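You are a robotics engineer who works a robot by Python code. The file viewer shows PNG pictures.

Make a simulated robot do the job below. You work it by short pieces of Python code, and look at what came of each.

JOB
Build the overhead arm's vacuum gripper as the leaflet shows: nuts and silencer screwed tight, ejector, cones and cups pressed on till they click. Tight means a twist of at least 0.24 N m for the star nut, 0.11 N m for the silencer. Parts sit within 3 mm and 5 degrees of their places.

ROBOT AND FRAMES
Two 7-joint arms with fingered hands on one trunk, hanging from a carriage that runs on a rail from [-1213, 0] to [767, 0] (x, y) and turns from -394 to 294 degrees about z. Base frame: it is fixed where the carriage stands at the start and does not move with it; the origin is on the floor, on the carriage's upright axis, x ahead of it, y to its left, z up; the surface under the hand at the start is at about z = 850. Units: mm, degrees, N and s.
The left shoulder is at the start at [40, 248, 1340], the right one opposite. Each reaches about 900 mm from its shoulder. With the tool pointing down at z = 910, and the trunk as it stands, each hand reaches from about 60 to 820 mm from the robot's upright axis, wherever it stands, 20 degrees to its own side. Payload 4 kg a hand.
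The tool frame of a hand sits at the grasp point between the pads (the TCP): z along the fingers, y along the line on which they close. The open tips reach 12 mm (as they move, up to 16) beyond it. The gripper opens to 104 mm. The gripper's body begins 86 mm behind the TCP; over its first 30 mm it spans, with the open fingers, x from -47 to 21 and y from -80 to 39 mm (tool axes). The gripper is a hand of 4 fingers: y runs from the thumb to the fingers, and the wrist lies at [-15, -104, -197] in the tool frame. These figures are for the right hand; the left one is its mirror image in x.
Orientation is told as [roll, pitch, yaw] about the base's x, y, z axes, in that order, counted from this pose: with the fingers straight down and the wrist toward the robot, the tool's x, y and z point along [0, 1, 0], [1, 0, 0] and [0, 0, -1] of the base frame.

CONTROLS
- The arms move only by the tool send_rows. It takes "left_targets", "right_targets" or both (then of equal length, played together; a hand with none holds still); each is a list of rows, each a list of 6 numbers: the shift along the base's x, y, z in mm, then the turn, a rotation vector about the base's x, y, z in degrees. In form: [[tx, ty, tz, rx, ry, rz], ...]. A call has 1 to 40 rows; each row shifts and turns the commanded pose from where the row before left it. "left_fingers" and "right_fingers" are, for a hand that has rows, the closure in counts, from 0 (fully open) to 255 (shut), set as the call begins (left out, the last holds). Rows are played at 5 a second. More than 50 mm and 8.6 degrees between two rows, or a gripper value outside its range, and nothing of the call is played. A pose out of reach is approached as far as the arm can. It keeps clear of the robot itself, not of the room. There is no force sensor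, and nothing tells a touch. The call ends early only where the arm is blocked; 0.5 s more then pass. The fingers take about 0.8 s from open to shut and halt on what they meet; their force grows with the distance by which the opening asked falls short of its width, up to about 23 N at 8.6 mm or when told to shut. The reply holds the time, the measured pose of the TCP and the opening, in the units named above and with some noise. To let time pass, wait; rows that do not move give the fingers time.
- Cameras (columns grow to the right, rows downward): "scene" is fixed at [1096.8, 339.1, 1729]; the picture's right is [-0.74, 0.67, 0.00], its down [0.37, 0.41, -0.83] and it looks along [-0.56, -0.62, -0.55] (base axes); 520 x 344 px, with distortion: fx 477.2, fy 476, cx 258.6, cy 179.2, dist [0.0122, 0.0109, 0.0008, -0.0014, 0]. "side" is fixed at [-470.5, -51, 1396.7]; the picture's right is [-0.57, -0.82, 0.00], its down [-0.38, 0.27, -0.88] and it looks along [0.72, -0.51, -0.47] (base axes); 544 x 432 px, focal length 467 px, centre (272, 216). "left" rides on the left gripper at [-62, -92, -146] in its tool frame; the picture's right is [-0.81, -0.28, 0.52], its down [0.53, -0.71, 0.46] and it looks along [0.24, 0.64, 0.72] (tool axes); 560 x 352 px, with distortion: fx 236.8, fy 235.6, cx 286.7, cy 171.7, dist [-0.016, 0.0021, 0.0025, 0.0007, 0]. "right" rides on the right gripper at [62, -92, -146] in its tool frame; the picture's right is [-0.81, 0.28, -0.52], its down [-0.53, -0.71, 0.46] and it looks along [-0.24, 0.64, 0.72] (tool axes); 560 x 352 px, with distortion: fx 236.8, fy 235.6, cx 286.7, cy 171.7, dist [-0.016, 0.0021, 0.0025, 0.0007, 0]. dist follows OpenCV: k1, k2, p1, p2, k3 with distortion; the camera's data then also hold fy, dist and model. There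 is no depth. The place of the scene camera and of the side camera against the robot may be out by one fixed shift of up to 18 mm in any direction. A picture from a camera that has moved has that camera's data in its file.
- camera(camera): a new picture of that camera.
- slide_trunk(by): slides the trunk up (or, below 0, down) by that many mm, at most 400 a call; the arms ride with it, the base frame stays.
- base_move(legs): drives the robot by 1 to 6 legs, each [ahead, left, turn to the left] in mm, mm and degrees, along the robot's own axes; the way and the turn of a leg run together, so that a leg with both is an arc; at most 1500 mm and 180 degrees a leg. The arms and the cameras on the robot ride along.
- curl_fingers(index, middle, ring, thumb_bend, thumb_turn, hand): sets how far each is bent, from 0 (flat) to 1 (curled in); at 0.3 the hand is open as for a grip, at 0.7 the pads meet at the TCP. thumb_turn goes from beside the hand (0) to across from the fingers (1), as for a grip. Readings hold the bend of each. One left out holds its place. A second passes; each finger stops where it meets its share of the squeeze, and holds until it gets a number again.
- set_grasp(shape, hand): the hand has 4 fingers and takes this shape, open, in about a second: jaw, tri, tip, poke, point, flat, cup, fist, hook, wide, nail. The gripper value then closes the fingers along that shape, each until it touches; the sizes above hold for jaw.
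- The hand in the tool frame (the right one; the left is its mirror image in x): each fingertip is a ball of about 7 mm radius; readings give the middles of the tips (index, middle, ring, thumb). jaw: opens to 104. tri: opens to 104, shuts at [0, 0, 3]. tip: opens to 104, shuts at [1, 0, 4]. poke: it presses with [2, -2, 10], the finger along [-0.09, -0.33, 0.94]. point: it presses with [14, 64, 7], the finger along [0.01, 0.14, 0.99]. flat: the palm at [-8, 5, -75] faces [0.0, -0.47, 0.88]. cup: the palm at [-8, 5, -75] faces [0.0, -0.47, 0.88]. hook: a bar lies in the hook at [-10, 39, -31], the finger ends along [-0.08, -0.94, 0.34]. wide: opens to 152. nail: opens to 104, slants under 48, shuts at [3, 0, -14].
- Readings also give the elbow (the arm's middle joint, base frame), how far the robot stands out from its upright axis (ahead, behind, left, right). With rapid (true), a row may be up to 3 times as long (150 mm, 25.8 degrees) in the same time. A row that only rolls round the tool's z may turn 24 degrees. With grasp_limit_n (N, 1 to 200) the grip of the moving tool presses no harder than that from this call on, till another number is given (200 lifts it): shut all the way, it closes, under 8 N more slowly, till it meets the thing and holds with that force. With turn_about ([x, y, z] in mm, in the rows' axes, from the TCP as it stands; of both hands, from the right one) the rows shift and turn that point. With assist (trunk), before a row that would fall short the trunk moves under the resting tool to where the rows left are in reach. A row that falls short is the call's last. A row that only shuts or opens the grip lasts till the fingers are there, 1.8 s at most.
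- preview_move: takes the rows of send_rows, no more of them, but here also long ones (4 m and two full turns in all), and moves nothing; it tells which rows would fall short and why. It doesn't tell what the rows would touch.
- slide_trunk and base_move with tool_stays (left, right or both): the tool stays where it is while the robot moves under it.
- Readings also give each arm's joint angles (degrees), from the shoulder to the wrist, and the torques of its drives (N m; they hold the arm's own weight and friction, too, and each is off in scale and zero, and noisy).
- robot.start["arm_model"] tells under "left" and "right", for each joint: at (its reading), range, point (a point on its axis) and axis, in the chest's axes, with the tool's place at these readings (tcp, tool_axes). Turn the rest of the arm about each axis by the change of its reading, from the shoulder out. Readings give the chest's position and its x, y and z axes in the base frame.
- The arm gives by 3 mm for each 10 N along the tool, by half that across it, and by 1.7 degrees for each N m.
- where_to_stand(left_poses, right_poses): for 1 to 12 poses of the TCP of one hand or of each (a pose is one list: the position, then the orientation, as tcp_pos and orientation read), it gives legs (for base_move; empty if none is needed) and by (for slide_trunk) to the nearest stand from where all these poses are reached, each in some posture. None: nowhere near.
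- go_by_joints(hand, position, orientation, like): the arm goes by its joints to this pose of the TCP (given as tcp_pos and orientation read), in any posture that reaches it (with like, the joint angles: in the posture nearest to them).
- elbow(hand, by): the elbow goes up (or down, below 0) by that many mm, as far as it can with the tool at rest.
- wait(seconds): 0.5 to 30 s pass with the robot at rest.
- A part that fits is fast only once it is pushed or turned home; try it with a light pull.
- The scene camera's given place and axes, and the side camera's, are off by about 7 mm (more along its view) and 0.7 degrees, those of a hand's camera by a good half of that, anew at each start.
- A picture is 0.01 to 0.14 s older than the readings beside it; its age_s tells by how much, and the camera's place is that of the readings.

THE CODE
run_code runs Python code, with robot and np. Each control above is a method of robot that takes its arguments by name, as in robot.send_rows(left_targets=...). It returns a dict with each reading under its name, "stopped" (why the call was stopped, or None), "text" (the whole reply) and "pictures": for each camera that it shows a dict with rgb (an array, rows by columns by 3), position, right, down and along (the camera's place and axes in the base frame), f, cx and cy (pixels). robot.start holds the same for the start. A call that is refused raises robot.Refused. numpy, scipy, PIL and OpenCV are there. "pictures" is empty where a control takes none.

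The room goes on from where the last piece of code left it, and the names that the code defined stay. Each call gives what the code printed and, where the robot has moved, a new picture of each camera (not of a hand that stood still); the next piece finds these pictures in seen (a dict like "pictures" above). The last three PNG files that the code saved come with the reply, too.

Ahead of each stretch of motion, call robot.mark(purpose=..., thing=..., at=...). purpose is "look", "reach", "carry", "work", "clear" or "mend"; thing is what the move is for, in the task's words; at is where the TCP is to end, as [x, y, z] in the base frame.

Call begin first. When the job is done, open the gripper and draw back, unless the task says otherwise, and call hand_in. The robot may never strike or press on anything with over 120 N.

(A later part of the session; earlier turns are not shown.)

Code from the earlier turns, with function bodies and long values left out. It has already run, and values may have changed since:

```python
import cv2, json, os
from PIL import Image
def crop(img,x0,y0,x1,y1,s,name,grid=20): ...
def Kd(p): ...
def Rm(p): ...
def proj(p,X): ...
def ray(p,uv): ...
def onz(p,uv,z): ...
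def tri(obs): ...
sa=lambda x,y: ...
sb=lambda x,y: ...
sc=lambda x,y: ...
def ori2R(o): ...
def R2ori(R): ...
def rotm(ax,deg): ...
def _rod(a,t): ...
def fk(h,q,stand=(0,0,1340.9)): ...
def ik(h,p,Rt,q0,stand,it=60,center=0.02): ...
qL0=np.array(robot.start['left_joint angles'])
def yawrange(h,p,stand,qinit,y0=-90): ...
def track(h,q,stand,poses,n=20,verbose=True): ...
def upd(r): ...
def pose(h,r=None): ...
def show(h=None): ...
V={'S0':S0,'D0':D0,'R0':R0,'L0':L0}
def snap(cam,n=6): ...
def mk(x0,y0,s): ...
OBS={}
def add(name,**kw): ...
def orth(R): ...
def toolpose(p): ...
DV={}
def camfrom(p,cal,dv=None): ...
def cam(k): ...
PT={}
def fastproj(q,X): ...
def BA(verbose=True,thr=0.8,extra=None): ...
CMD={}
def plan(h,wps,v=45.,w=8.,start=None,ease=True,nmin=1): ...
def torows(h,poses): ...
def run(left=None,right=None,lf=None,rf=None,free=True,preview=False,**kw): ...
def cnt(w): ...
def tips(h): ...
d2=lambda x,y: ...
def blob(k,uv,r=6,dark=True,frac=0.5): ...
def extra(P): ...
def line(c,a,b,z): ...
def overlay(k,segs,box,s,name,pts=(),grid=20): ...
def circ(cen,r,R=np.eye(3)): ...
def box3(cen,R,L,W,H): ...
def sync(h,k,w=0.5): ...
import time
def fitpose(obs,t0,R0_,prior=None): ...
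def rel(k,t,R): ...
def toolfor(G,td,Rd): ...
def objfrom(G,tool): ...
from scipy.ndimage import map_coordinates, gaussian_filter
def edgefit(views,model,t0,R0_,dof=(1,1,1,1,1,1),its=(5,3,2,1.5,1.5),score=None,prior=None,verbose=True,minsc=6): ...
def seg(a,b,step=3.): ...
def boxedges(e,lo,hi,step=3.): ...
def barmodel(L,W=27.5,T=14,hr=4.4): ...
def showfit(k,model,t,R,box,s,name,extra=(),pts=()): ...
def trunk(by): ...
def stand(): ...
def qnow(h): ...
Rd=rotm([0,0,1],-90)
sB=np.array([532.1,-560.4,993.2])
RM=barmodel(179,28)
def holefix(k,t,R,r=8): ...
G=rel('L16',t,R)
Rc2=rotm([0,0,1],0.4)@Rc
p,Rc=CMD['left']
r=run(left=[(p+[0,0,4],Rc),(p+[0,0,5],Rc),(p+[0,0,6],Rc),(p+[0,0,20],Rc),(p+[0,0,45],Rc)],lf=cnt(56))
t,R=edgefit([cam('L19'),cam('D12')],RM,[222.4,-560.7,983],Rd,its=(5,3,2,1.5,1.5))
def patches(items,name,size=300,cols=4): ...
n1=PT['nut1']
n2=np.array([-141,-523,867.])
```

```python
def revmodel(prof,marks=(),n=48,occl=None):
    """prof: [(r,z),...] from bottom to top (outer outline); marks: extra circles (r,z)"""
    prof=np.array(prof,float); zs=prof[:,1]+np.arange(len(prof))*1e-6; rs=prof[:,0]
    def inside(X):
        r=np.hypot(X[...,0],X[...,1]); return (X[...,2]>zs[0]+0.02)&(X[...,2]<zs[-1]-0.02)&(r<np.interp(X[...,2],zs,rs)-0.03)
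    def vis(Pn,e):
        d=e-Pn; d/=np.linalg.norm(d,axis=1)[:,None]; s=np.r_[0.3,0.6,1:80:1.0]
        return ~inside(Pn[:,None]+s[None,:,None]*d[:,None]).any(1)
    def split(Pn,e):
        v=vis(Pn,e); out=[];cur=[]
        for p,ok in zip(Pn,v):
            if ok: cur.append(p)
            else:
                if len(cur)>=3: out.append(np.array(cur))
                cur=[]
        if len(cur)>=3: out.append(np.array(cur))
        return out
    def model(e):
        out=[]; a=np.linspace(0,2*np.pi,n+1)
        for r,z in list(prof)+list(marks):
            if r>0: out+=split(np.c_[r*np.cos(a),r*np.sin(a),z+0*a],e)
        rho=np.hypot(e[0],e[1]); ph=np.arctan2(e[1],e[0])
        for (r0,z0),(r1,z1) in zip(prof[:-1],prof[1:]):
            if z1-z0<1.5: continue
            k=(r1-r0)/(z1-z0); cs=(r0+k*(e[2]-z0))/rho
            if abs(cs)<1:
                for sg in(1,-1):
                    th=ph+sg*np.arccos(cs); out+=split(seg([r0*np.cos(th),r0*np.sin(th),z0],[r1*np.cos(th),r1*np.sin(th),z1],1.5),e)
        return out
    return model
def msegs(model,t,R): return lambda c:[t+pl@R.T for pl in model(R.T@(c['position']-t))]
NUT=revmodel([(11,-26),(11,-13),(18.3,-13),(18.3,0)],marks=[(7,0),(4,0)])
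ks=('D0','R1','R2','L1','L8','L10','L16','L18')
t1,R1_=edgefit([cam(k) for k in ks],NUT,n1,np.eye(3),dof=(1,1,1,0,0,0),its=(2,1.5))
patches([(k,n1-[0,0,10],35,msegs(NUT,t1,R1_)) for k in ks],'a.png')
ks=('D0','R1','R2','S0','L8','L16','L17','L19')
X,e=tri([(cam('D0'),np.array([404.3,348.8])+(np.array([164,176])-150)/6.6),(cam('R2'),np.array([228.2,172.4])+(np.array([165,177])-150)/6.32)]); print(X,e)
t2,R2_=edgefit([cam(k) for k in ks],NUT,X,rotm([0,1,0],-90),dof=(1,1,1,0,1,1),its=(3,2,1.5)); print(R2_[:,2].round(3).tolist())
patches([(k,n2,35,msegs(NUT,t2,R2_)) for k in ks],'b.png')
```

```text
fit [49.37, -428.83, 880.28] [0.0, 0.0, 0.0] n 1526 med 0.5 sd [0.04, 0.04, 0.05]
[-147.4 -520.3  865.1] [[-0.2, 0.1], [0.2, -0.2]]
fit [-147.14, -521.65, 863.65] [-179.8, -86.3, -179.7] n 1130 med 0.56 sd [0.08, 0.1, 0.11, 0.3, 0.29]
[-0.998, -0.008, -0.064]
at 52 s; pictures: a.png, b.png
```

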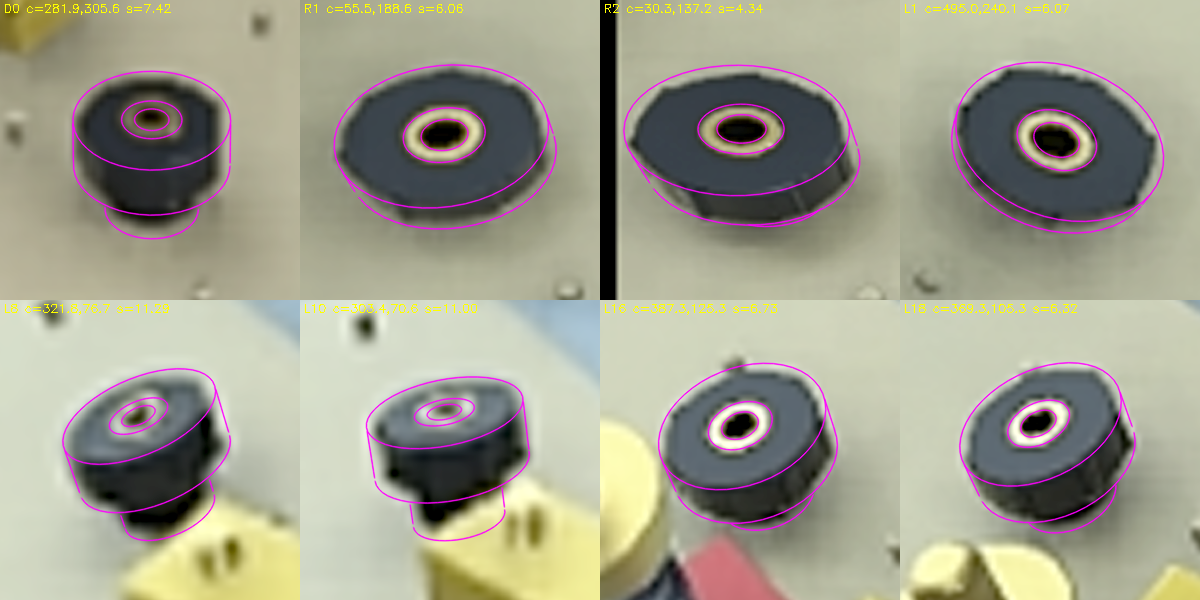

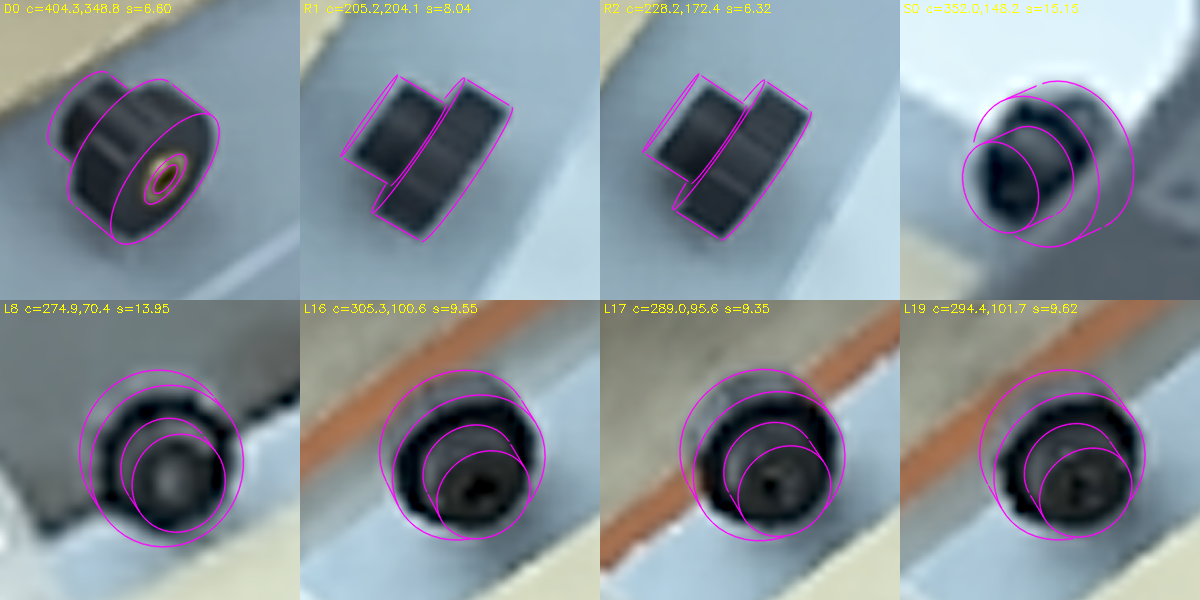

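```python
NUT=revmodel([(10,-24),(10,-12),(16.4,-12),(16.4,0)],marks=[(6.5,0),(4,0)])
ks=('D0','R1','R2','L1','L8','L10','L16','L18')
t1,R1_=edgefit([cam(k) for k in ks],NUT,n1,np.eye(3),dof=(1,1,1,0,0,0),its=(2,1.5))
patches([(k,n1-[0,0,10],30,msegs(NUT,t1,R1_)) for k in ks],'a.png')
ks=('D0','R1','R2','S0','L8','L16','L17','L19')
t2,R2_=edgefit([cam(k) for k in ks],NUT,X,rotm([0,1,0],-90),dof=(1,1,1,0,1,1),its=(3,2,1.5)); print(R2_[:,2].round(3).tolist())
patches([(k,n2,30,msegs(NUT,t2,R2_)) for k in ks],'b.png')
st=stand(); print(st)
for y in (-180,-150,-120):
    q,e=ik('left',np.array([49.5,-428.8,878]),ori2R([0,0,y]),qnow('left'),st,100); print(y,round(e,1),np.round(q),fk('left',q,st)[2][3])
print(yawrange('left',[532,-560,1010],st,qL0))
print(onz(cam('R2'),(166,314),849.5),onz(cam('R2'),(300,80),849.5))
```

```text
fit [49.43, -428.72, 879.8] [0.0, 0.0, 0.0] n 1541 med 0.33 sd [0.03, 0.03, 0.04]
fit [-147.27, -520.74, 864.5] [179.2, -88.5, 178.8] n 1268 med 0.33 sd [0.05, 0.07, 0.1, 0.26, 0.23]
[-0.999, 0.035, -0.027]
(299.6, np.float64(-89.0889827779425), 1336.4)
-180 0.0 [ 47. -12. -74.  57.  62. -52. -34.] [ 456.7 -271.  1130. ]
-150 0.0 [ 43.  -9. -78.  68.  32. -52.  15.] [ 473.4 -259.3 1111.1]
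-120 0.0 [ 39. -13. -78.  68.   7. -65.  51.] [ 449.1 -235.7 1098.7]
([45, 52, -57, 110, 36, -70, 52], [(30, [82, 24, -98, 70, 77, -113, 165]), (-290, [82, 20, -98, 52, 98, -113, -167])])
[-164.2 -340.1  849.5] [-171.8 -896.5  849.5]
at 52 s; pictures: a.png, b.png
```

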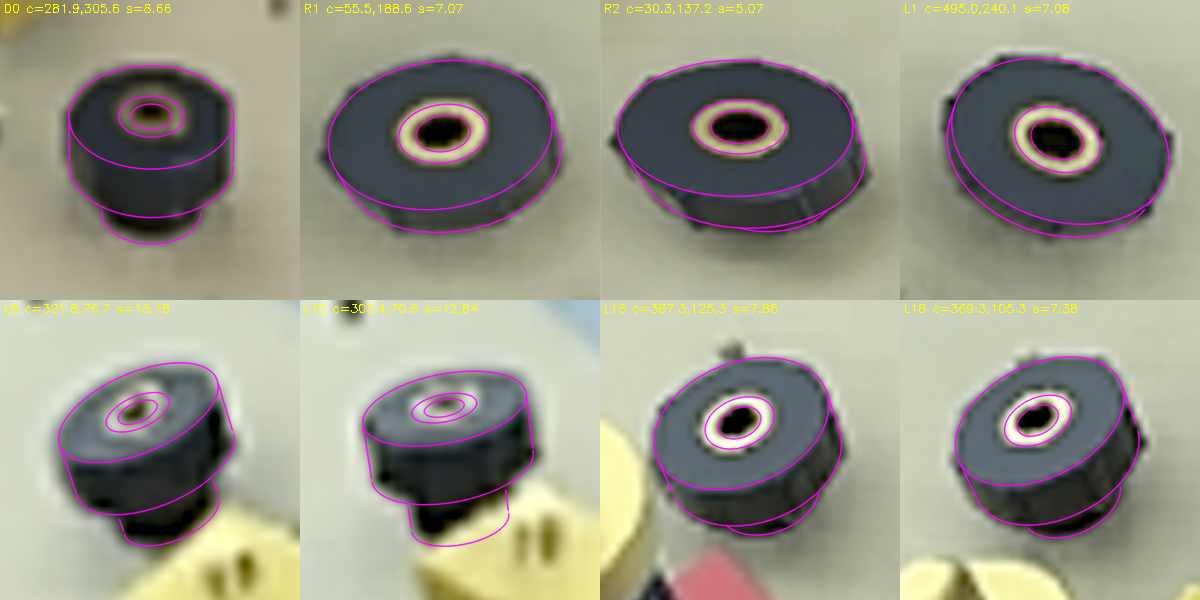

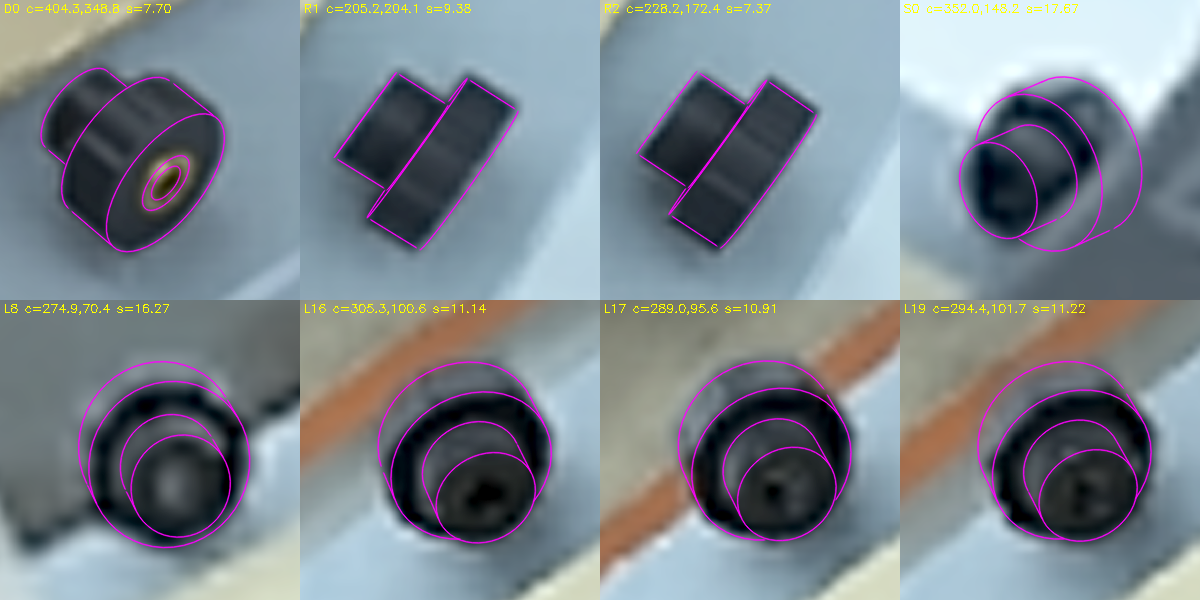

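```python
sync('left','L19',0.4)
robot.mark(purpose='reach',thing='star nut',at=[49.4,-428.7,877.3])
ps=plan('left',[([165,-535,1045],[0,0,-172]),([70,-445,990],[0,0,-155]),([49.4,-428.7,912],[0,0,-150])],v=42)
r=run(left=ps,preview=True)
if 'every row' in r['text']:
    r=run(left=ps); print(r['left_fingertips'])
    V['L20']=snap('left',6)
    t,R=edgefit([cam('L20')],NUT,t1,np.eye(3),dof=(1,1,0,0,0,0),its=(4,3,2,1.5))
    showfit('L20',NUT,t,R,(220,130,420,310),5,'a.png',pts=[PT[k] for k in('peg1','peg2','peg4','peg5','bs2')]); print(cam('L20')['tool'][0]-CMD['left'][0])
```

```text
every row is in reach
left fingertips at the last pose, as now bent (base frame): [[14.0, -439.0, 908.0], [23.0, -453.0, 908.0], [67.0, -447.0, 968.0], [80.0, -411.0, 909.0]]
left at [  48.8 -429.1  914. ] [0.2, -0.1, -150.2] err [-0.6 -0.4  2. ] [-0.22, -0.01, -0.2] w 56.1 q [58, -6, -92, 73, 43, -49, 28] rows 9 t 54.0
[[-9.7, 34.8, 3.9], [7.7, 34.8, 3.1], [24.7, -7.4, -55.5], [0.2, -36.4, 2.9]]
fit [49.28, -428.9, 879.8] [0.0, 0.0, 0.0] n 180 med 0.33 sd [0.05, 0.05]
[-0.6 -0.6  2.1]
at 54 s; pictures: scene, left, side, a.png
```

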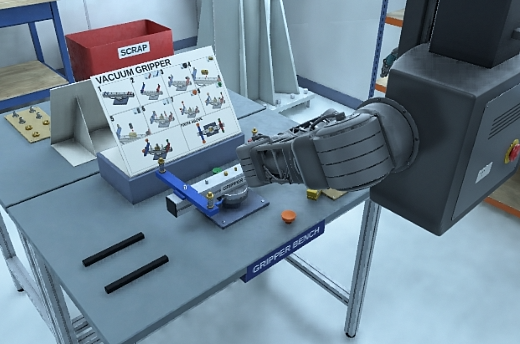

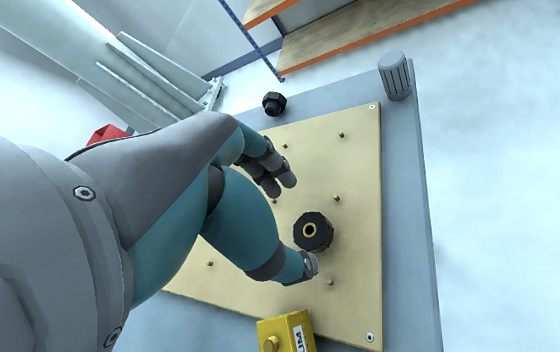

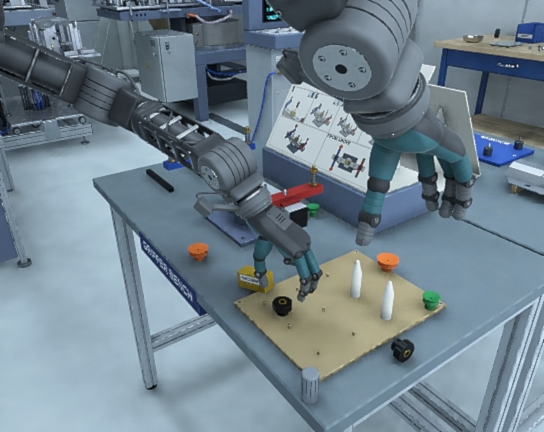

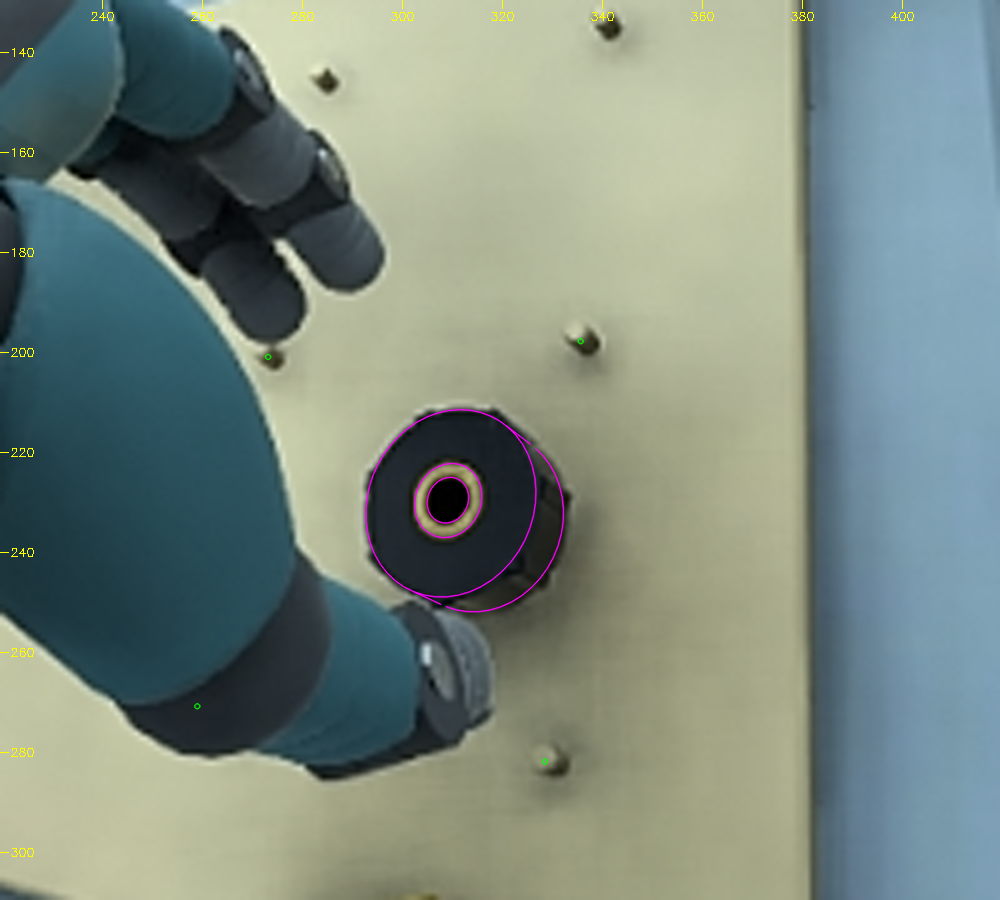

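```python
sync('left','L20',0.85)
Rg=ori2R([0,0,-150]); g=t+[0,0,-2.5]+1.5*Rg[:,1]
r=run(left=plan('left',[(g,Rg)],v=14))
r=run(left=[tuple(CMD['left'])],lf=255); print(r['left_fingertips'])
V['L21']=snap('left',3)
t,R=edgefit([cam('L21')],NUT,t,np.eye(3),dof=(1,1,0,0,0,0),its=(4,3,2,1.5)); G=rel('L21',t,R); print(G[0])
robot.mark(purpose='carry',thing='star nut',at=[532,-560,1016])
r=run(left=plan('left',[(g+[0,5,45],None)],v=25)); print(r['left_fingertips'])
V['L22']=snap('left',6); V['D13']=snap('side',6)
t,R=edgefit([cam('L22'),cam('D13')],NUT,*objfrom(G,cam('L22')['tool']),dof=(1,1,1,1,1,0),its=(3,2,1.5)); G2=rel('L22',t,R); print(G2[0],G2[1][:,2]*57.3)
patches([(k,t-[0,0,10],35,msegs(NUT,t,R)) for k in ('L22','D13')],'a.png',size=500,cols=2)
```

```text
left at [  48.2 -429.5  876.3] [0.1, 0.0, -149.8] err [ 0.2  0.1 -1. ] [-0.09, -0.05, 0.2] w 56.1 q [55, -8, -93, 67, 41, -45, 27] rows 5 t 55.3
left at [  48.3 -429.6  876.7] [0.1, -0.1, -149.8] err [ 0.3  0.  -0.6] [-0.14, 0.04, 0.2] w 25.8 q [55, -8, -93, 67, 41, -45, 27] rows 1 t 56.8
[[-9.3, 17.0, 4.9], [8.2, 16.9, 4.8], [25.2, -7.2, -56.4], [0.0, -25.1, 2.3]]
fit [50.5, -429.01, 879.8] [0.0, 0.0, 0.0] n 175 med 0.4 sd [0.05, 0.05]
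[ 0.4 -2.3 -3.4]
left at [  48.2 -424.4  920.6] [-0.1, -0.1, -149.7] err [ 0.2  0.2 -1.7] [0.04, 0.14, 0.3] w 25.2 q [58, -6, -91, 74, 42, -50, 28] rows 4 t 58.1
[[-9.6, 17.1, 3.6], [8.1, 17.3, 3.2], [24.5, -5.3, -64.6], [-0.1, -23.8, 3.1]]
fit [50.68, -423.56, 925.98] [1.4, 3.1, 0.2] n 376 med 0.34 sd [0.05, 0.08, 0.11, 0.44, 0.47]
[ 0.  -2.3 -4.8] [  2.6  -1.8 -57.2]
at 58 s; pictures: scene, left, side, a.png
```

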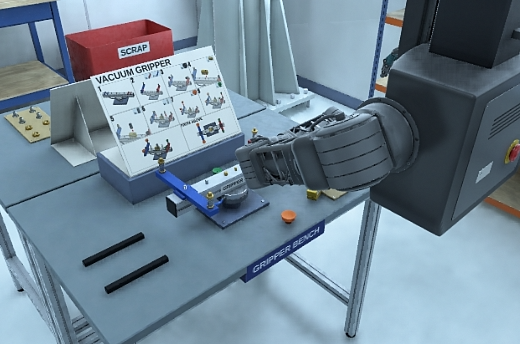

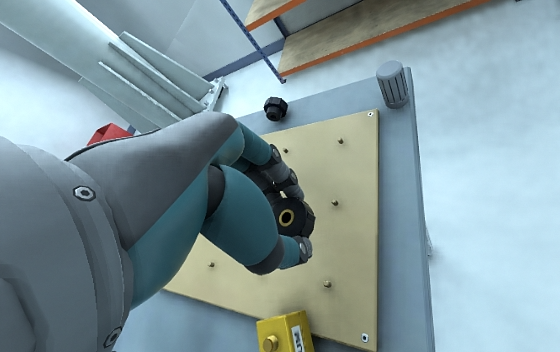

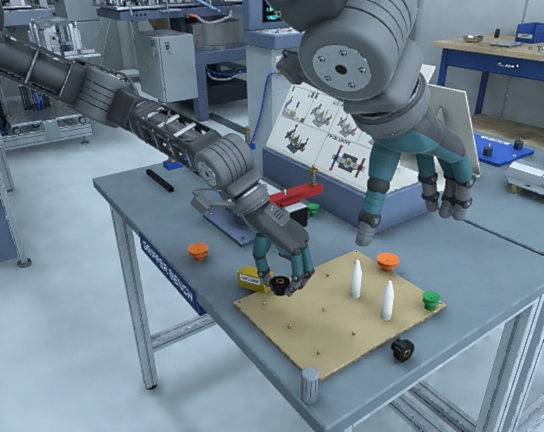

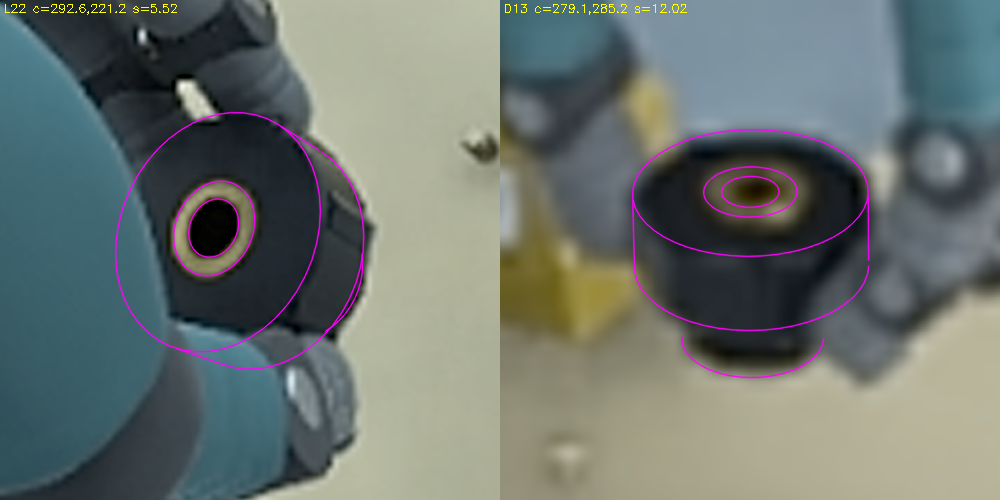

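```python
G=(np.array([0.1,-2.3,-4.3]),np.diag([1,-1,-1.]))
def tool_at(G0,td,yaw,tilt=None):
    Rt=ori2R([0,0,yaw]); 
    if tilt is not None: Rt=Rt@tilt
    return np.array(td,float)-Rt@G0,Rt
ps=plan('left',[([70,-420,1010],[0,0,-135]),([190,-440,1080],[0,0,-110]),([420,-520,1085],[0,0,-55]),tool_at(G[0],[sB[0],sB[1],1045],-10)],v=45)
print(len(ps))
ps2=plan('left',[tool_at(G[0],[sB[0],sB[1],1012],y) for y in (-10,-100,-190,-260)],start=ps[-1],w=16,ease=False)
r=run(left=ps+ps2,preview=True); print(len(ps2))
```

```text
20
every row is in reach
left fingertips at the last pose, as now bent (base frame): [[538.0, -539.0, 1002.0], [520.0, -542.0, 1002.0], [507.0, -567.0, 1071.0], [535.0, -581.0, 1003.0]]
17
at 58 s; pictures: scene, side
```

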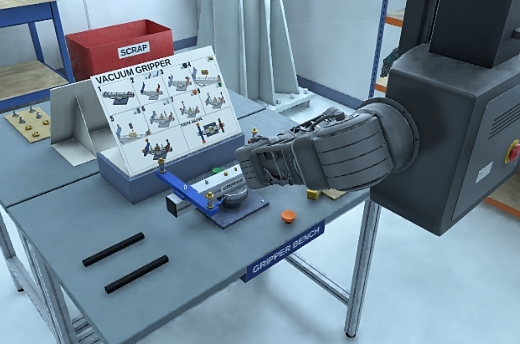

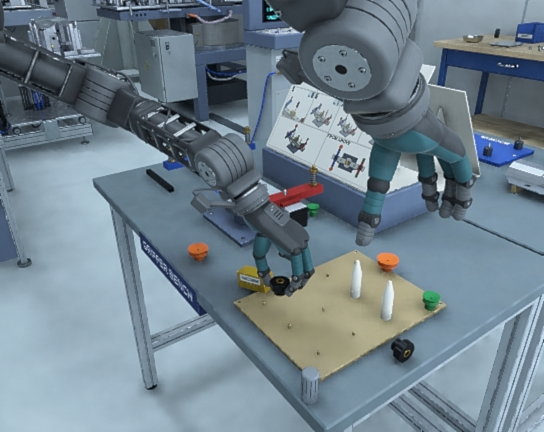

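```python
r=run(left=ps); print(r['left_fingertips'], r.get('left joints allow a turn about the tool\'s z of'))
V['L23']=snap('left',6); V['D14']=snap('side',6); V['S14']=snap('scene',6)
t,R=edgefit([cam('L23')],NUT,*objfrom(G,cam('L23')['tool']),dof=(1,1,1,1,1,0),its=(3,2,1.5)); G2=rel('L23',t,R); print(G2[0],G2[1][:,2]*57.3)
showfit('L23',NUT,t,R,(220,130,440,330),5,'a.png',extra=[circ(sB,2.7),circ(sB-[0,0,10],4)]+box3([sB[0],sB[1],983.3],rotm([0,0,1],-89.5),248,28,14))
patches([(k,t-[0,0,30],60,lambda c:msegs(NUT,t,R)(c)+[circ(sB,2.7)]) for k in ('D14','S14')],'b.png',size=500,cols=2); print(cam('L23')['tool'][0]-CMD['left'][0])
```

```text
left at [ 534.8 -559.6 1039.3] [-0.2, 0.1, -9.6] err [ 0.5  1.3 -1.4] [-0.18, 0.13, 0.4] w 23.1 q [74, 34, -85, 92, 50, -113, 132] rows 20 t 62.6
[[-7.9, 17.8, 3.4], [8.1, 16.8, 4.2], [25.1, -4.6, -66.3], [-0.1, -23.8, 3.1]] [280.0, -50.0]
fit [531.08, -560.48, 1047.15] [1.2, 2.2, 80.5] n 175 med 0.26 sd [0.31, 0.15, 0.46, 0.53, 0.52]
[-1.2 -4.3 -8. ] [  1.9   1.1 -57.3]
[ 1.1  0.8 -1.5]
at 63 s; pictures: scene, left, side, a.png, b.png
```

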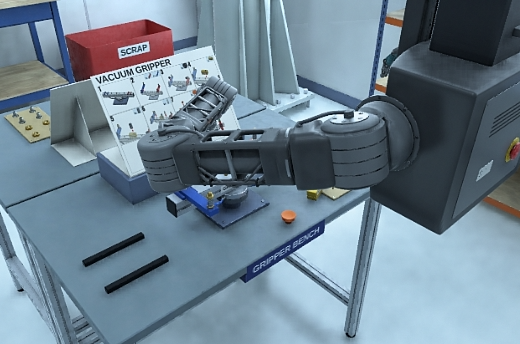

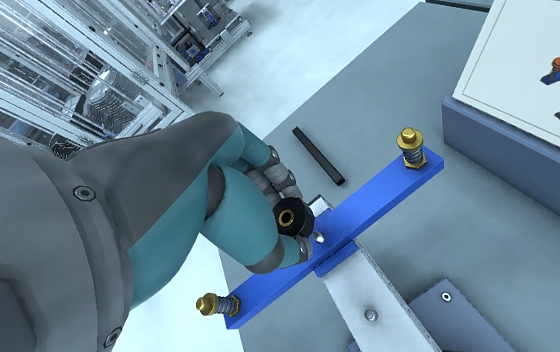

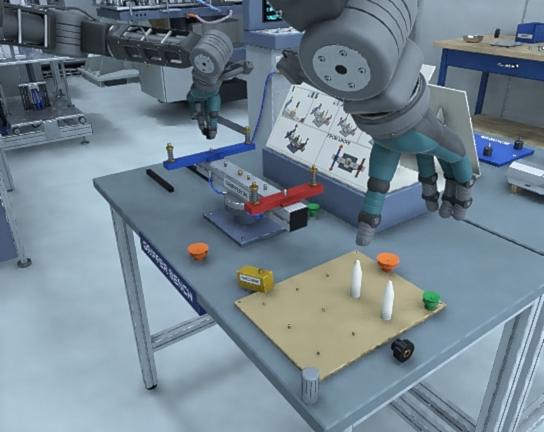

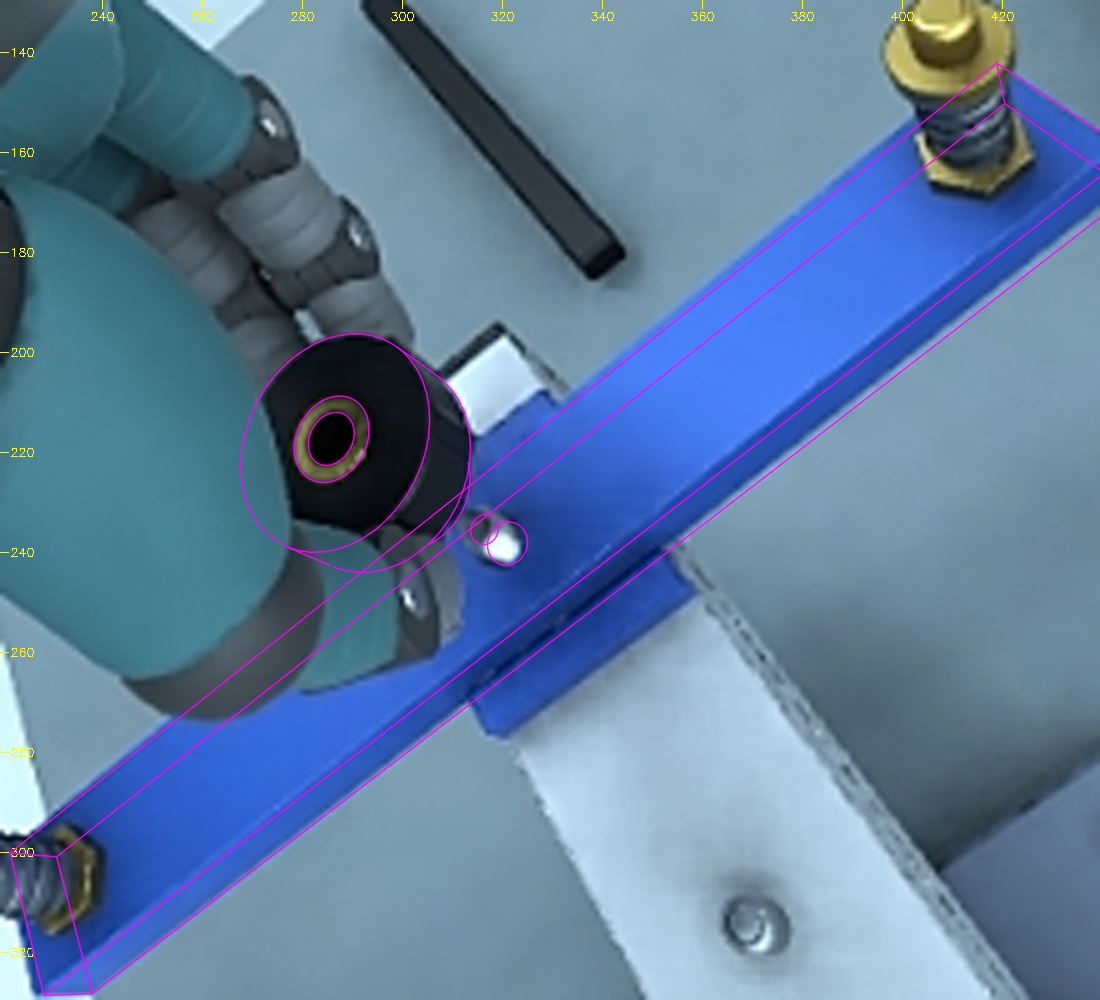

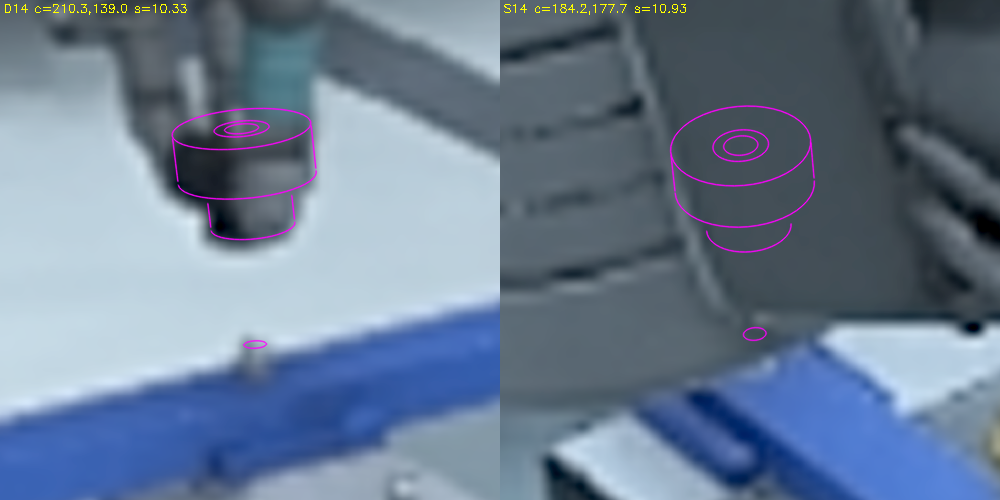

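```python
patches([('L23',X,hs,[]) for X,hs in ((sB,12),(PT['pinB'],12),(PT['screw1'],15),(PT['capTB2n'],12))],'a.png',size=300)
patches([('L23',X,hs,[]) for X,hs in ((PT['screw1'],15),([532,-670,1027],18),([532,-450,1027],18),(PT['tabc'],30))],'b.png',size=300)
```

```text
at 63 s; pictures: a.png, b.png
```

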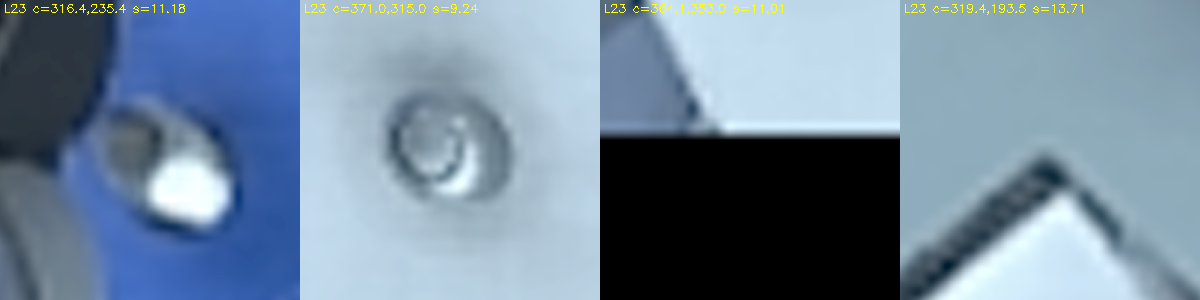

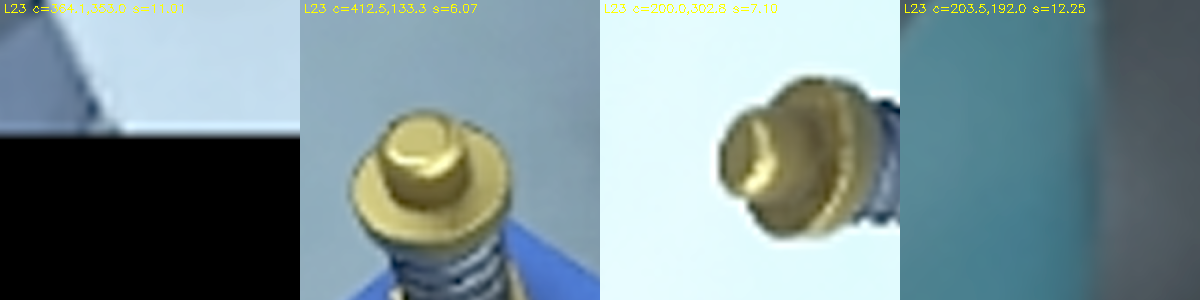

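```python
add('studB_top',L23=(315.0,234.8)); add('pinB',L23=(368.8,314.7)); add('capTB2n',L23=(319.2,193.9))
PT['screw3']=np.array([452.5,-615,861.5]); PT['screw4']=np.array([302.5,-615,861.5])
FE={'screw1':2.2,'screw2':2.2,'screw3':2.2,'screw4':2.2,'bs1':1.5,'bs2':1.5,'bs3':1.5,'orange1':1.6,'orange2':1.6,'green1':1.6,'green2':1.6}
def findspot(k,name,rad,search=3.0):
    c=cam(k); X=PT[name]; dep=(X-c['position'])@c['along']
    if dep<50: return None
    uv=proj(c,X)[0]; H_,W_=c['rgb'].shape[:2]
    if not(8<uv[0]<W_-9 and 8<uv[1]<H_-9): return None
    sg=max(0.7,rad*c['f']/dep*0.7); g=c['rgb'].astype(float).mean(2)
    x,y=int(round(uv[0])),int(round(uv[1])); r=8; w=g[y-r:y+r+1,x-r:x+r+1]
    w=cv2.resize(w,None,fx=8,fy=8,interpolation=cv2.INTER_CUBIC); d=gaussian_filter(w,sg*8*1.6)-gaussian_filter(w,sg*8*0.8)
    yy,xx=np.mgrid[:w.shape[0],:w.shape[1]]; U=x-r+(xx+0.5)/8-0.5; Vv=y-r+(yy+0.5)/8-0.5
    d[np.hypot(U-uv[0],Vv-uv[1])>search]=-99; i=np.unravel_index(d.argmax(),d.shape)
    return (U[i],Vv[i]),d[i],uv,dep
def collect(views,FE,name,thr=3,size=90):
    cand=[];tiles=[]
    for k in views:
        for n,rad in FE.items():
            o=findspot(k,n,rad)
            if o and o[1]>thr and np.hypot(*(np.array(o[0])-o[2]))<2.7:
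                s=size/14; M=np.array([[s,0,size/2-s*o[0][0]],[0,s,size/2-s*o[0][1]]]); im=cv2.warpAffine(V[k]['rgb'],M,(size,size),flags=cv2.INTER_CUBIC)
                cv2.circle(im,(size//2,size//2),1,(255,0,255),-1); cv2.putText(im,'%d %s'%(len(cand),k),(1,9),0,0.33,(255,255,0),1); cv2.putText(im,n,(1,size-3),0,0.33,(255,255,0),1)
                tiles.append(im); cand.append((k,n,o[0]))
    cols=13
    while len(tiles)%cols: tiles.append(np.zeros_like(tiles[0]))
    Image.fromarray(np.vstack([np.hstack(tiles[i:i+cols]) for i in range(0,len(tiles),cols)])).save(name); return cand
cand=collect([k for k in V if k[0] in 'LR' and k not in('L11',)]+['S0','D0'],FE,'a.png')
```

```text
at 63 s; pictures: a.png
```

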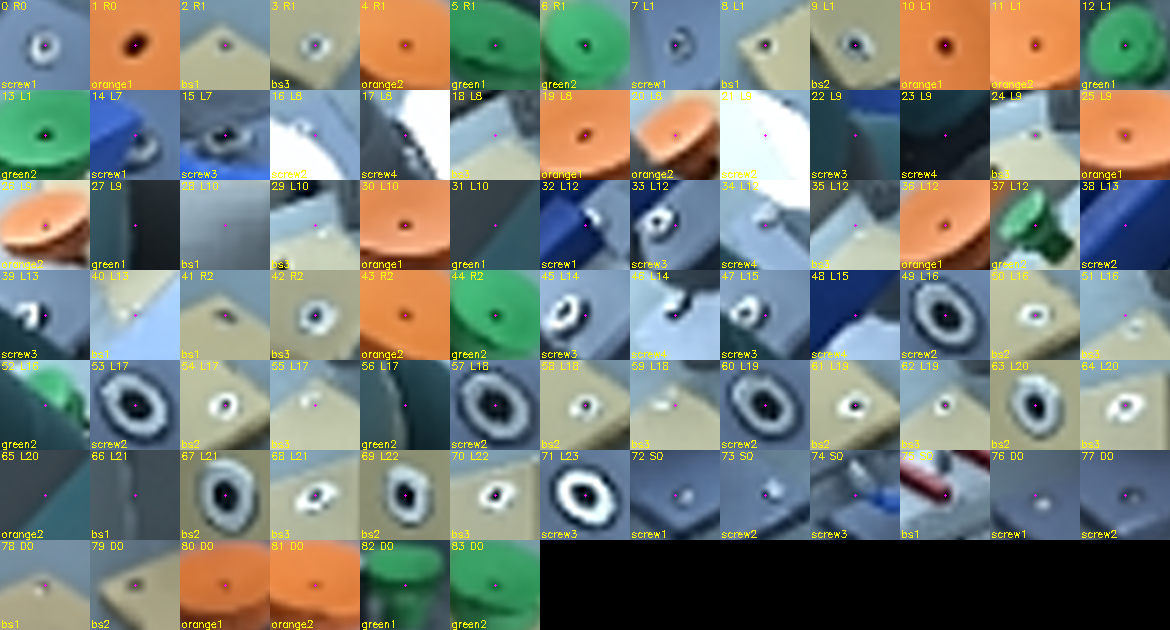

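```python
for i in [0,1,2,3,4,5,6,7,8,9,10,11,12,13,15,19,20,25,26,30,36,41,42,43,44,49,50,53,54,57,58,60,61,62,63,64,67,68,69,70,71,79,80,81,83]:
    k,n,uv=cand[i]; add(n,**{k:uv})
for k,dx in (('L12',-3),('L14',-3),('L15',-2.3)):
    i=[j for j,c_ in enumerate(cand) if c_[:2]==(k,'screw3')][0]; uv=np.array(cand[i][2])+[dx,-0.4]
    g=V[k]['rgb'].astype(float).mean(2); x,y=int(round(uv[0])),int(round(uv[1])); w=cv2.resize(g[y-4:y+5,x-4:x+5],None,fx=8,fy=8,interpolation=cv2.INTER_CUBIC)
    d=gaussian_filter(w,11)-gaussian_filter(w,5.5); yy,xx=np.mgrid[:72,:72]; d[np.hypot(xx-35.5,yy-35.5)>12]=-99; j=np.unravel_index(d.argmax(),d.shape)
    add('screw3',**{k:(x-4+(j[1]+0.5)/8-0.5,y-4+(j[0]+0.5)/8-0.5)})
for k in ('R1','R2','L1','L16','L17','L18','L19','L20'):
    o=findspot(k,'nut1',3.5); add('nut1',**{k:o[0]})
for k in ('L13',): add('redhole',**{k:blob(k,proj(cam(k),PT['redhole'])[0],7)})
t0_=time.time(); BA(extra=extra,verbose=False); print(time.time()-t0_)
for k in ('studB_top','studR_top','pinB','pinR','screw1','screw2','screw3','nut1','redhole','bs2','bs3','capTB2n','plinthBR'): print(k,PT[k],{v:np.round(proj(cam(v),PT[k])[0]-uv,1).tolist() for v,uv in OBS[k].items()})
print(DV['L23'].round(2))
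```

```text
cost 108.4 n 317
scene [-15.01, 1.49, -10.08, 0.73, 0.15, 0.62] sd [2.6, 2.83, 4.3, 0.16, 0.12, 0.12]
side [-0.09, 2.8, -11.81, 0.26, -0.55, -0.03] sd [1.05, 1.28, 2.2, 0.1, 0.07, 0.06]
left [0.89, 0.9, -0.59, 0.04, -0.02, -0.19] sd [0.31, 0.31, 1.33, 0.06, 0.06, 0.05]
right [-0.94, -0.23, -1.11, -0.02, 0.05, 0.46] sd [1.04, 0.75, 1.44, 0.11, 0.13, 0.07]
19.742741107940674
studB_top [ 532.2 -560.   993.5] {'S0': [-0.1, 0.4], 'D0': [0.0, -0.1], 'R0': [1.0, -0.4], 'L1': [-0.3, 0.0], 'L7': [-0.1, 0.6], 'L8': [0.1, 0.1], 'L12': [-0.9, -0.5], 'L23': [0.3, 0.5]}
studR_top [ 222.8 -560.7  993.5] {'S0': [-0.1, -0.8], 'D0': [-0.4, 0.6], 'L1': [-0.0, 0.2], 'L16': [-0.2, -0.0]}
pinB [ 462.7 -560.2  979.3] {'S0': [0.1, -0.1], 'D0': [0.1, 0.1], 'R0': [-0.1, 0.2], 'L1': [-0.3, 0.6], 'L8': [0.3, 0.1], 'L23': [0.3, -0.1]}
pinR [ 292.4 -560.3  979.1] {'S0': [0.1, -0.3], 'D0': [0.2, -0.0], 'L1': [-0.2, 0.3], 'L8': [-0.4, -0.1], 'L16': [0.1, -0.0]}
screw1 [ 453.1 -505.7  862.1] {'S0': [-1.0, -0.2], 'D0': [-0.3, -0.6], 'R0': [-0.2, 0.1], 'L1': [0.4, -0.0]}
screw2 [ 302.7 -505.3  862.2] {'S0': [-0.1, 0.3], 'D0': [-0.1, -0.0], 'R0': [-0.2, 0.0], 'L1': [0.1, 0.0], 'L16': [0.1, 0.1], 'L17': [-0.1, -0.0], 'L18': [0.1, 0.2], 'L19': [-0.2, -0.1]}
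screw3 [ 453.1 -615.1  863.2] {'L7': [0.1, 0.2], 'L23': [-0.1, -0.1], 'L12': [0.3, -0.2], 'L14': [0.0, 0.2], 'L15': [-1.9, -0.1]}
nut1 [  50.  -428.7  880.9] {'D0': [-0.0, 0.5], 'R1': [0.1, -0.1], 'L1': [-0.0, -0.2], 'L8': [-0.2, 0.3], 'L16': [0.1, -0.0], 'R2': [-0.1, -0.0], 'L17': [0.1, 0.1], 'L18': [0.0, -0.2], 'L19': [0.0, -0.2], 'L20': [-0.1, 0.0]}
redhole [ 616.3 -632.1  864.4] {'L2': [-0.1, 0.0], 'S0': [-0.2, 0.0], 'L3': [0.1, 0.1], 'L7': [-0.3, 0.2], 'L6': [0.1, -0.3], 'L5': [0.1, -0.3], 'L12': [0.1, 0.0], 'L13': [0.2, -0.1]}
bs2 [ 119.4 -383.3  856.9] {'D0': [-0.0, -0.0], 'L1': [0.0, -0.1], 'L8': [-0.1, -0.1], 'L16': [0.3, -0.3], 'L17': [-0.0, 0.1], 'L18': [0.1, 0.2], 'L19': [0.0, 0.1], 'L20': [-0.0, 0.0], 'L21': [0.1, -0.0], 'L22': [-0.2, -0.1]}
bs3 [ -94.9 -383.6  857.3] {'L16': [0.0, 0.1], 'R1': [-0.0, 0.0], 'R2': [0.0, -0.1], 'L19': [-0.0, -0.0], 'L20': [0.0, 0.3], 'L21': [-0.0, -0.0], 'L22': [0.1, -0.3]}
capTB2n [ 581.2 -582.2  968.4] {'L12': [0.5, 0.4], 'L8': [-0.0, -0.1], 'L7': [0.6, -0.3], 'L23': [-0.2, -0.3]}
plinthBR [ 160.  -760.2  850.4] {'D0': [-0.1, 0.1], 'R1': [0.0, -0.0], 'S0': [-0.1, -0.2]}
[-0.3 -0.4 -0.3 -0.  -0.   0. ]
at 63 s; pictures: none, as the robot has not moved
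```

```python
OBS['screw3'].pop('L15')
sB=np.array([532.3,-560.2,993.5]); sR=np.array([222.7,-560.5,993.5])
c=cam('L23'); sloc=onz(c,(315.0,234.8),993.5); print(sloc)
def fitheld(ks,model,G,zsd=0.5,its=(3,2,1.5),dof=(1,1,1,1,1,0),tiltsd=None,**kw):
    c=cam(ks[0]); tt,Rt=c['tool']
    def pr(t,R):
        e=[((Rt.T@(t-tt))[2]-G[0][2])/zsd*2]
        if tiltsd: e+=list(np.degrees(np.cross(Rt.T@R[:,2],G[1][:,2]))/tiltsd*2)
        return np.repeat(np.array(e),16)/4
    t,R=edgefit([cam(k) for k in ks],model,*objfrom(G,c['tool']),dof=dof,its=its,prior=pr,**kw)
    G2=rel(ks[0],t,R); print('in tool',G2[0],'axis deg',np.degrees(G2[1][:2,2])); return t,R,G2
t,R,G2=fitheld(['L23'],NUT,(np.array([0,-2.3,-4.5]),G[1]),zsd=0.2)
print('bottom',t+R@[0,0,-24]-sloc)
sync('left','L23',0.9)
bot=G2[0]+G2[1]@[0,0,-24]; print(bot)
```

```text
[ 532.8 -560.   993.5]
fit [533.04, -559.77, 1043.43] [-0.2, 4.3, 80.4] n 175 med 0.29 sd [0.05, 0.05, 0.03, 0.46, 0.35]
in tool [ 0.3 -2.2 -4.5] axis deg [ 4.1 -0.3]
bottom [ 0.  -1.5 26. ]
[-1.4 -2.1 19.4]
at 63 s; pictures: none, as the robot has not moved
```

```python
t,R,G2=fitheld(['L23','D14'],NUT,(np.array([0,-2.3,-4.5]),G[1]),zsd=0.2)
bot=G2[0]+G2[1]@[0,0,-24]; print(bot)
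tgt=np.array([532.6,-560.1,993.5])
r=run(left=plan('left',[tool_at(np.array([-0.7,-2.1,19.5]),tgt+[0,0,3],-10)],v=12))
V['L24']=snap('left',6); V['D15']=snap('side',10)
t,R,G2=fitheld(['L24','D15'],NUT,(np.array([0,-2.3,-4.5]),G[1]),zsd=0.2); print('bottom',t+R@[0,0,-24]-tgt)
patches([(k,t-[0,0,20],35,lambda c:msegs(NUT,t,R)(c)+[circ(sB,2.7)]) for k in ('L24','D15')]+[(k,t-[0,0,20],35,[]) for k in ('L24','D15')],'b.png',size=500,cols=2); print(cam('L24')['tool'][0]-CMD['left'][0])
print(proj(cam('L24'),PT['screw3']),findspot('L24','screw3',2.2)[0])
```

```text
fit [533.04, -559.8, 1043.44] [-0.3, 3.8, 80.4] n 363 med 0.43 sd [0.05, 0.05, 0.03, 0.44, 0.37]
in tool [ 0.3 -2.2 -4.5] axis deg [ 3.6 -0.3]
[-1.2 -2.1 19.4]
left at [ 534.  -560.2 1016.4] [0.0, 0.0, -10.2] err [-0.8 -0.4  0.4] [0.0, -0.0, -0.2] w 23.1 q [75, 34, -90, 91, 52, -109, 134] rows 4 t 63.8
fit [532.68, -558.26, 1020.95] [0.2, 3.4, 79.8] n 363 med 0.41 sd [0.05, 0.05, 0.03, 0.46, 0.31]
in tool [ 1.4 -2.1 -4.5] axis deg [3.3 0.2]
bottom [-0.3  0.5  3.5]
[-0.3 -0.3  0.4]
[[445.7 292.3]] (np.float64(445.6875), np.float64(292.0625))
at 64 s; pictures: scene, left, side, b.png
```

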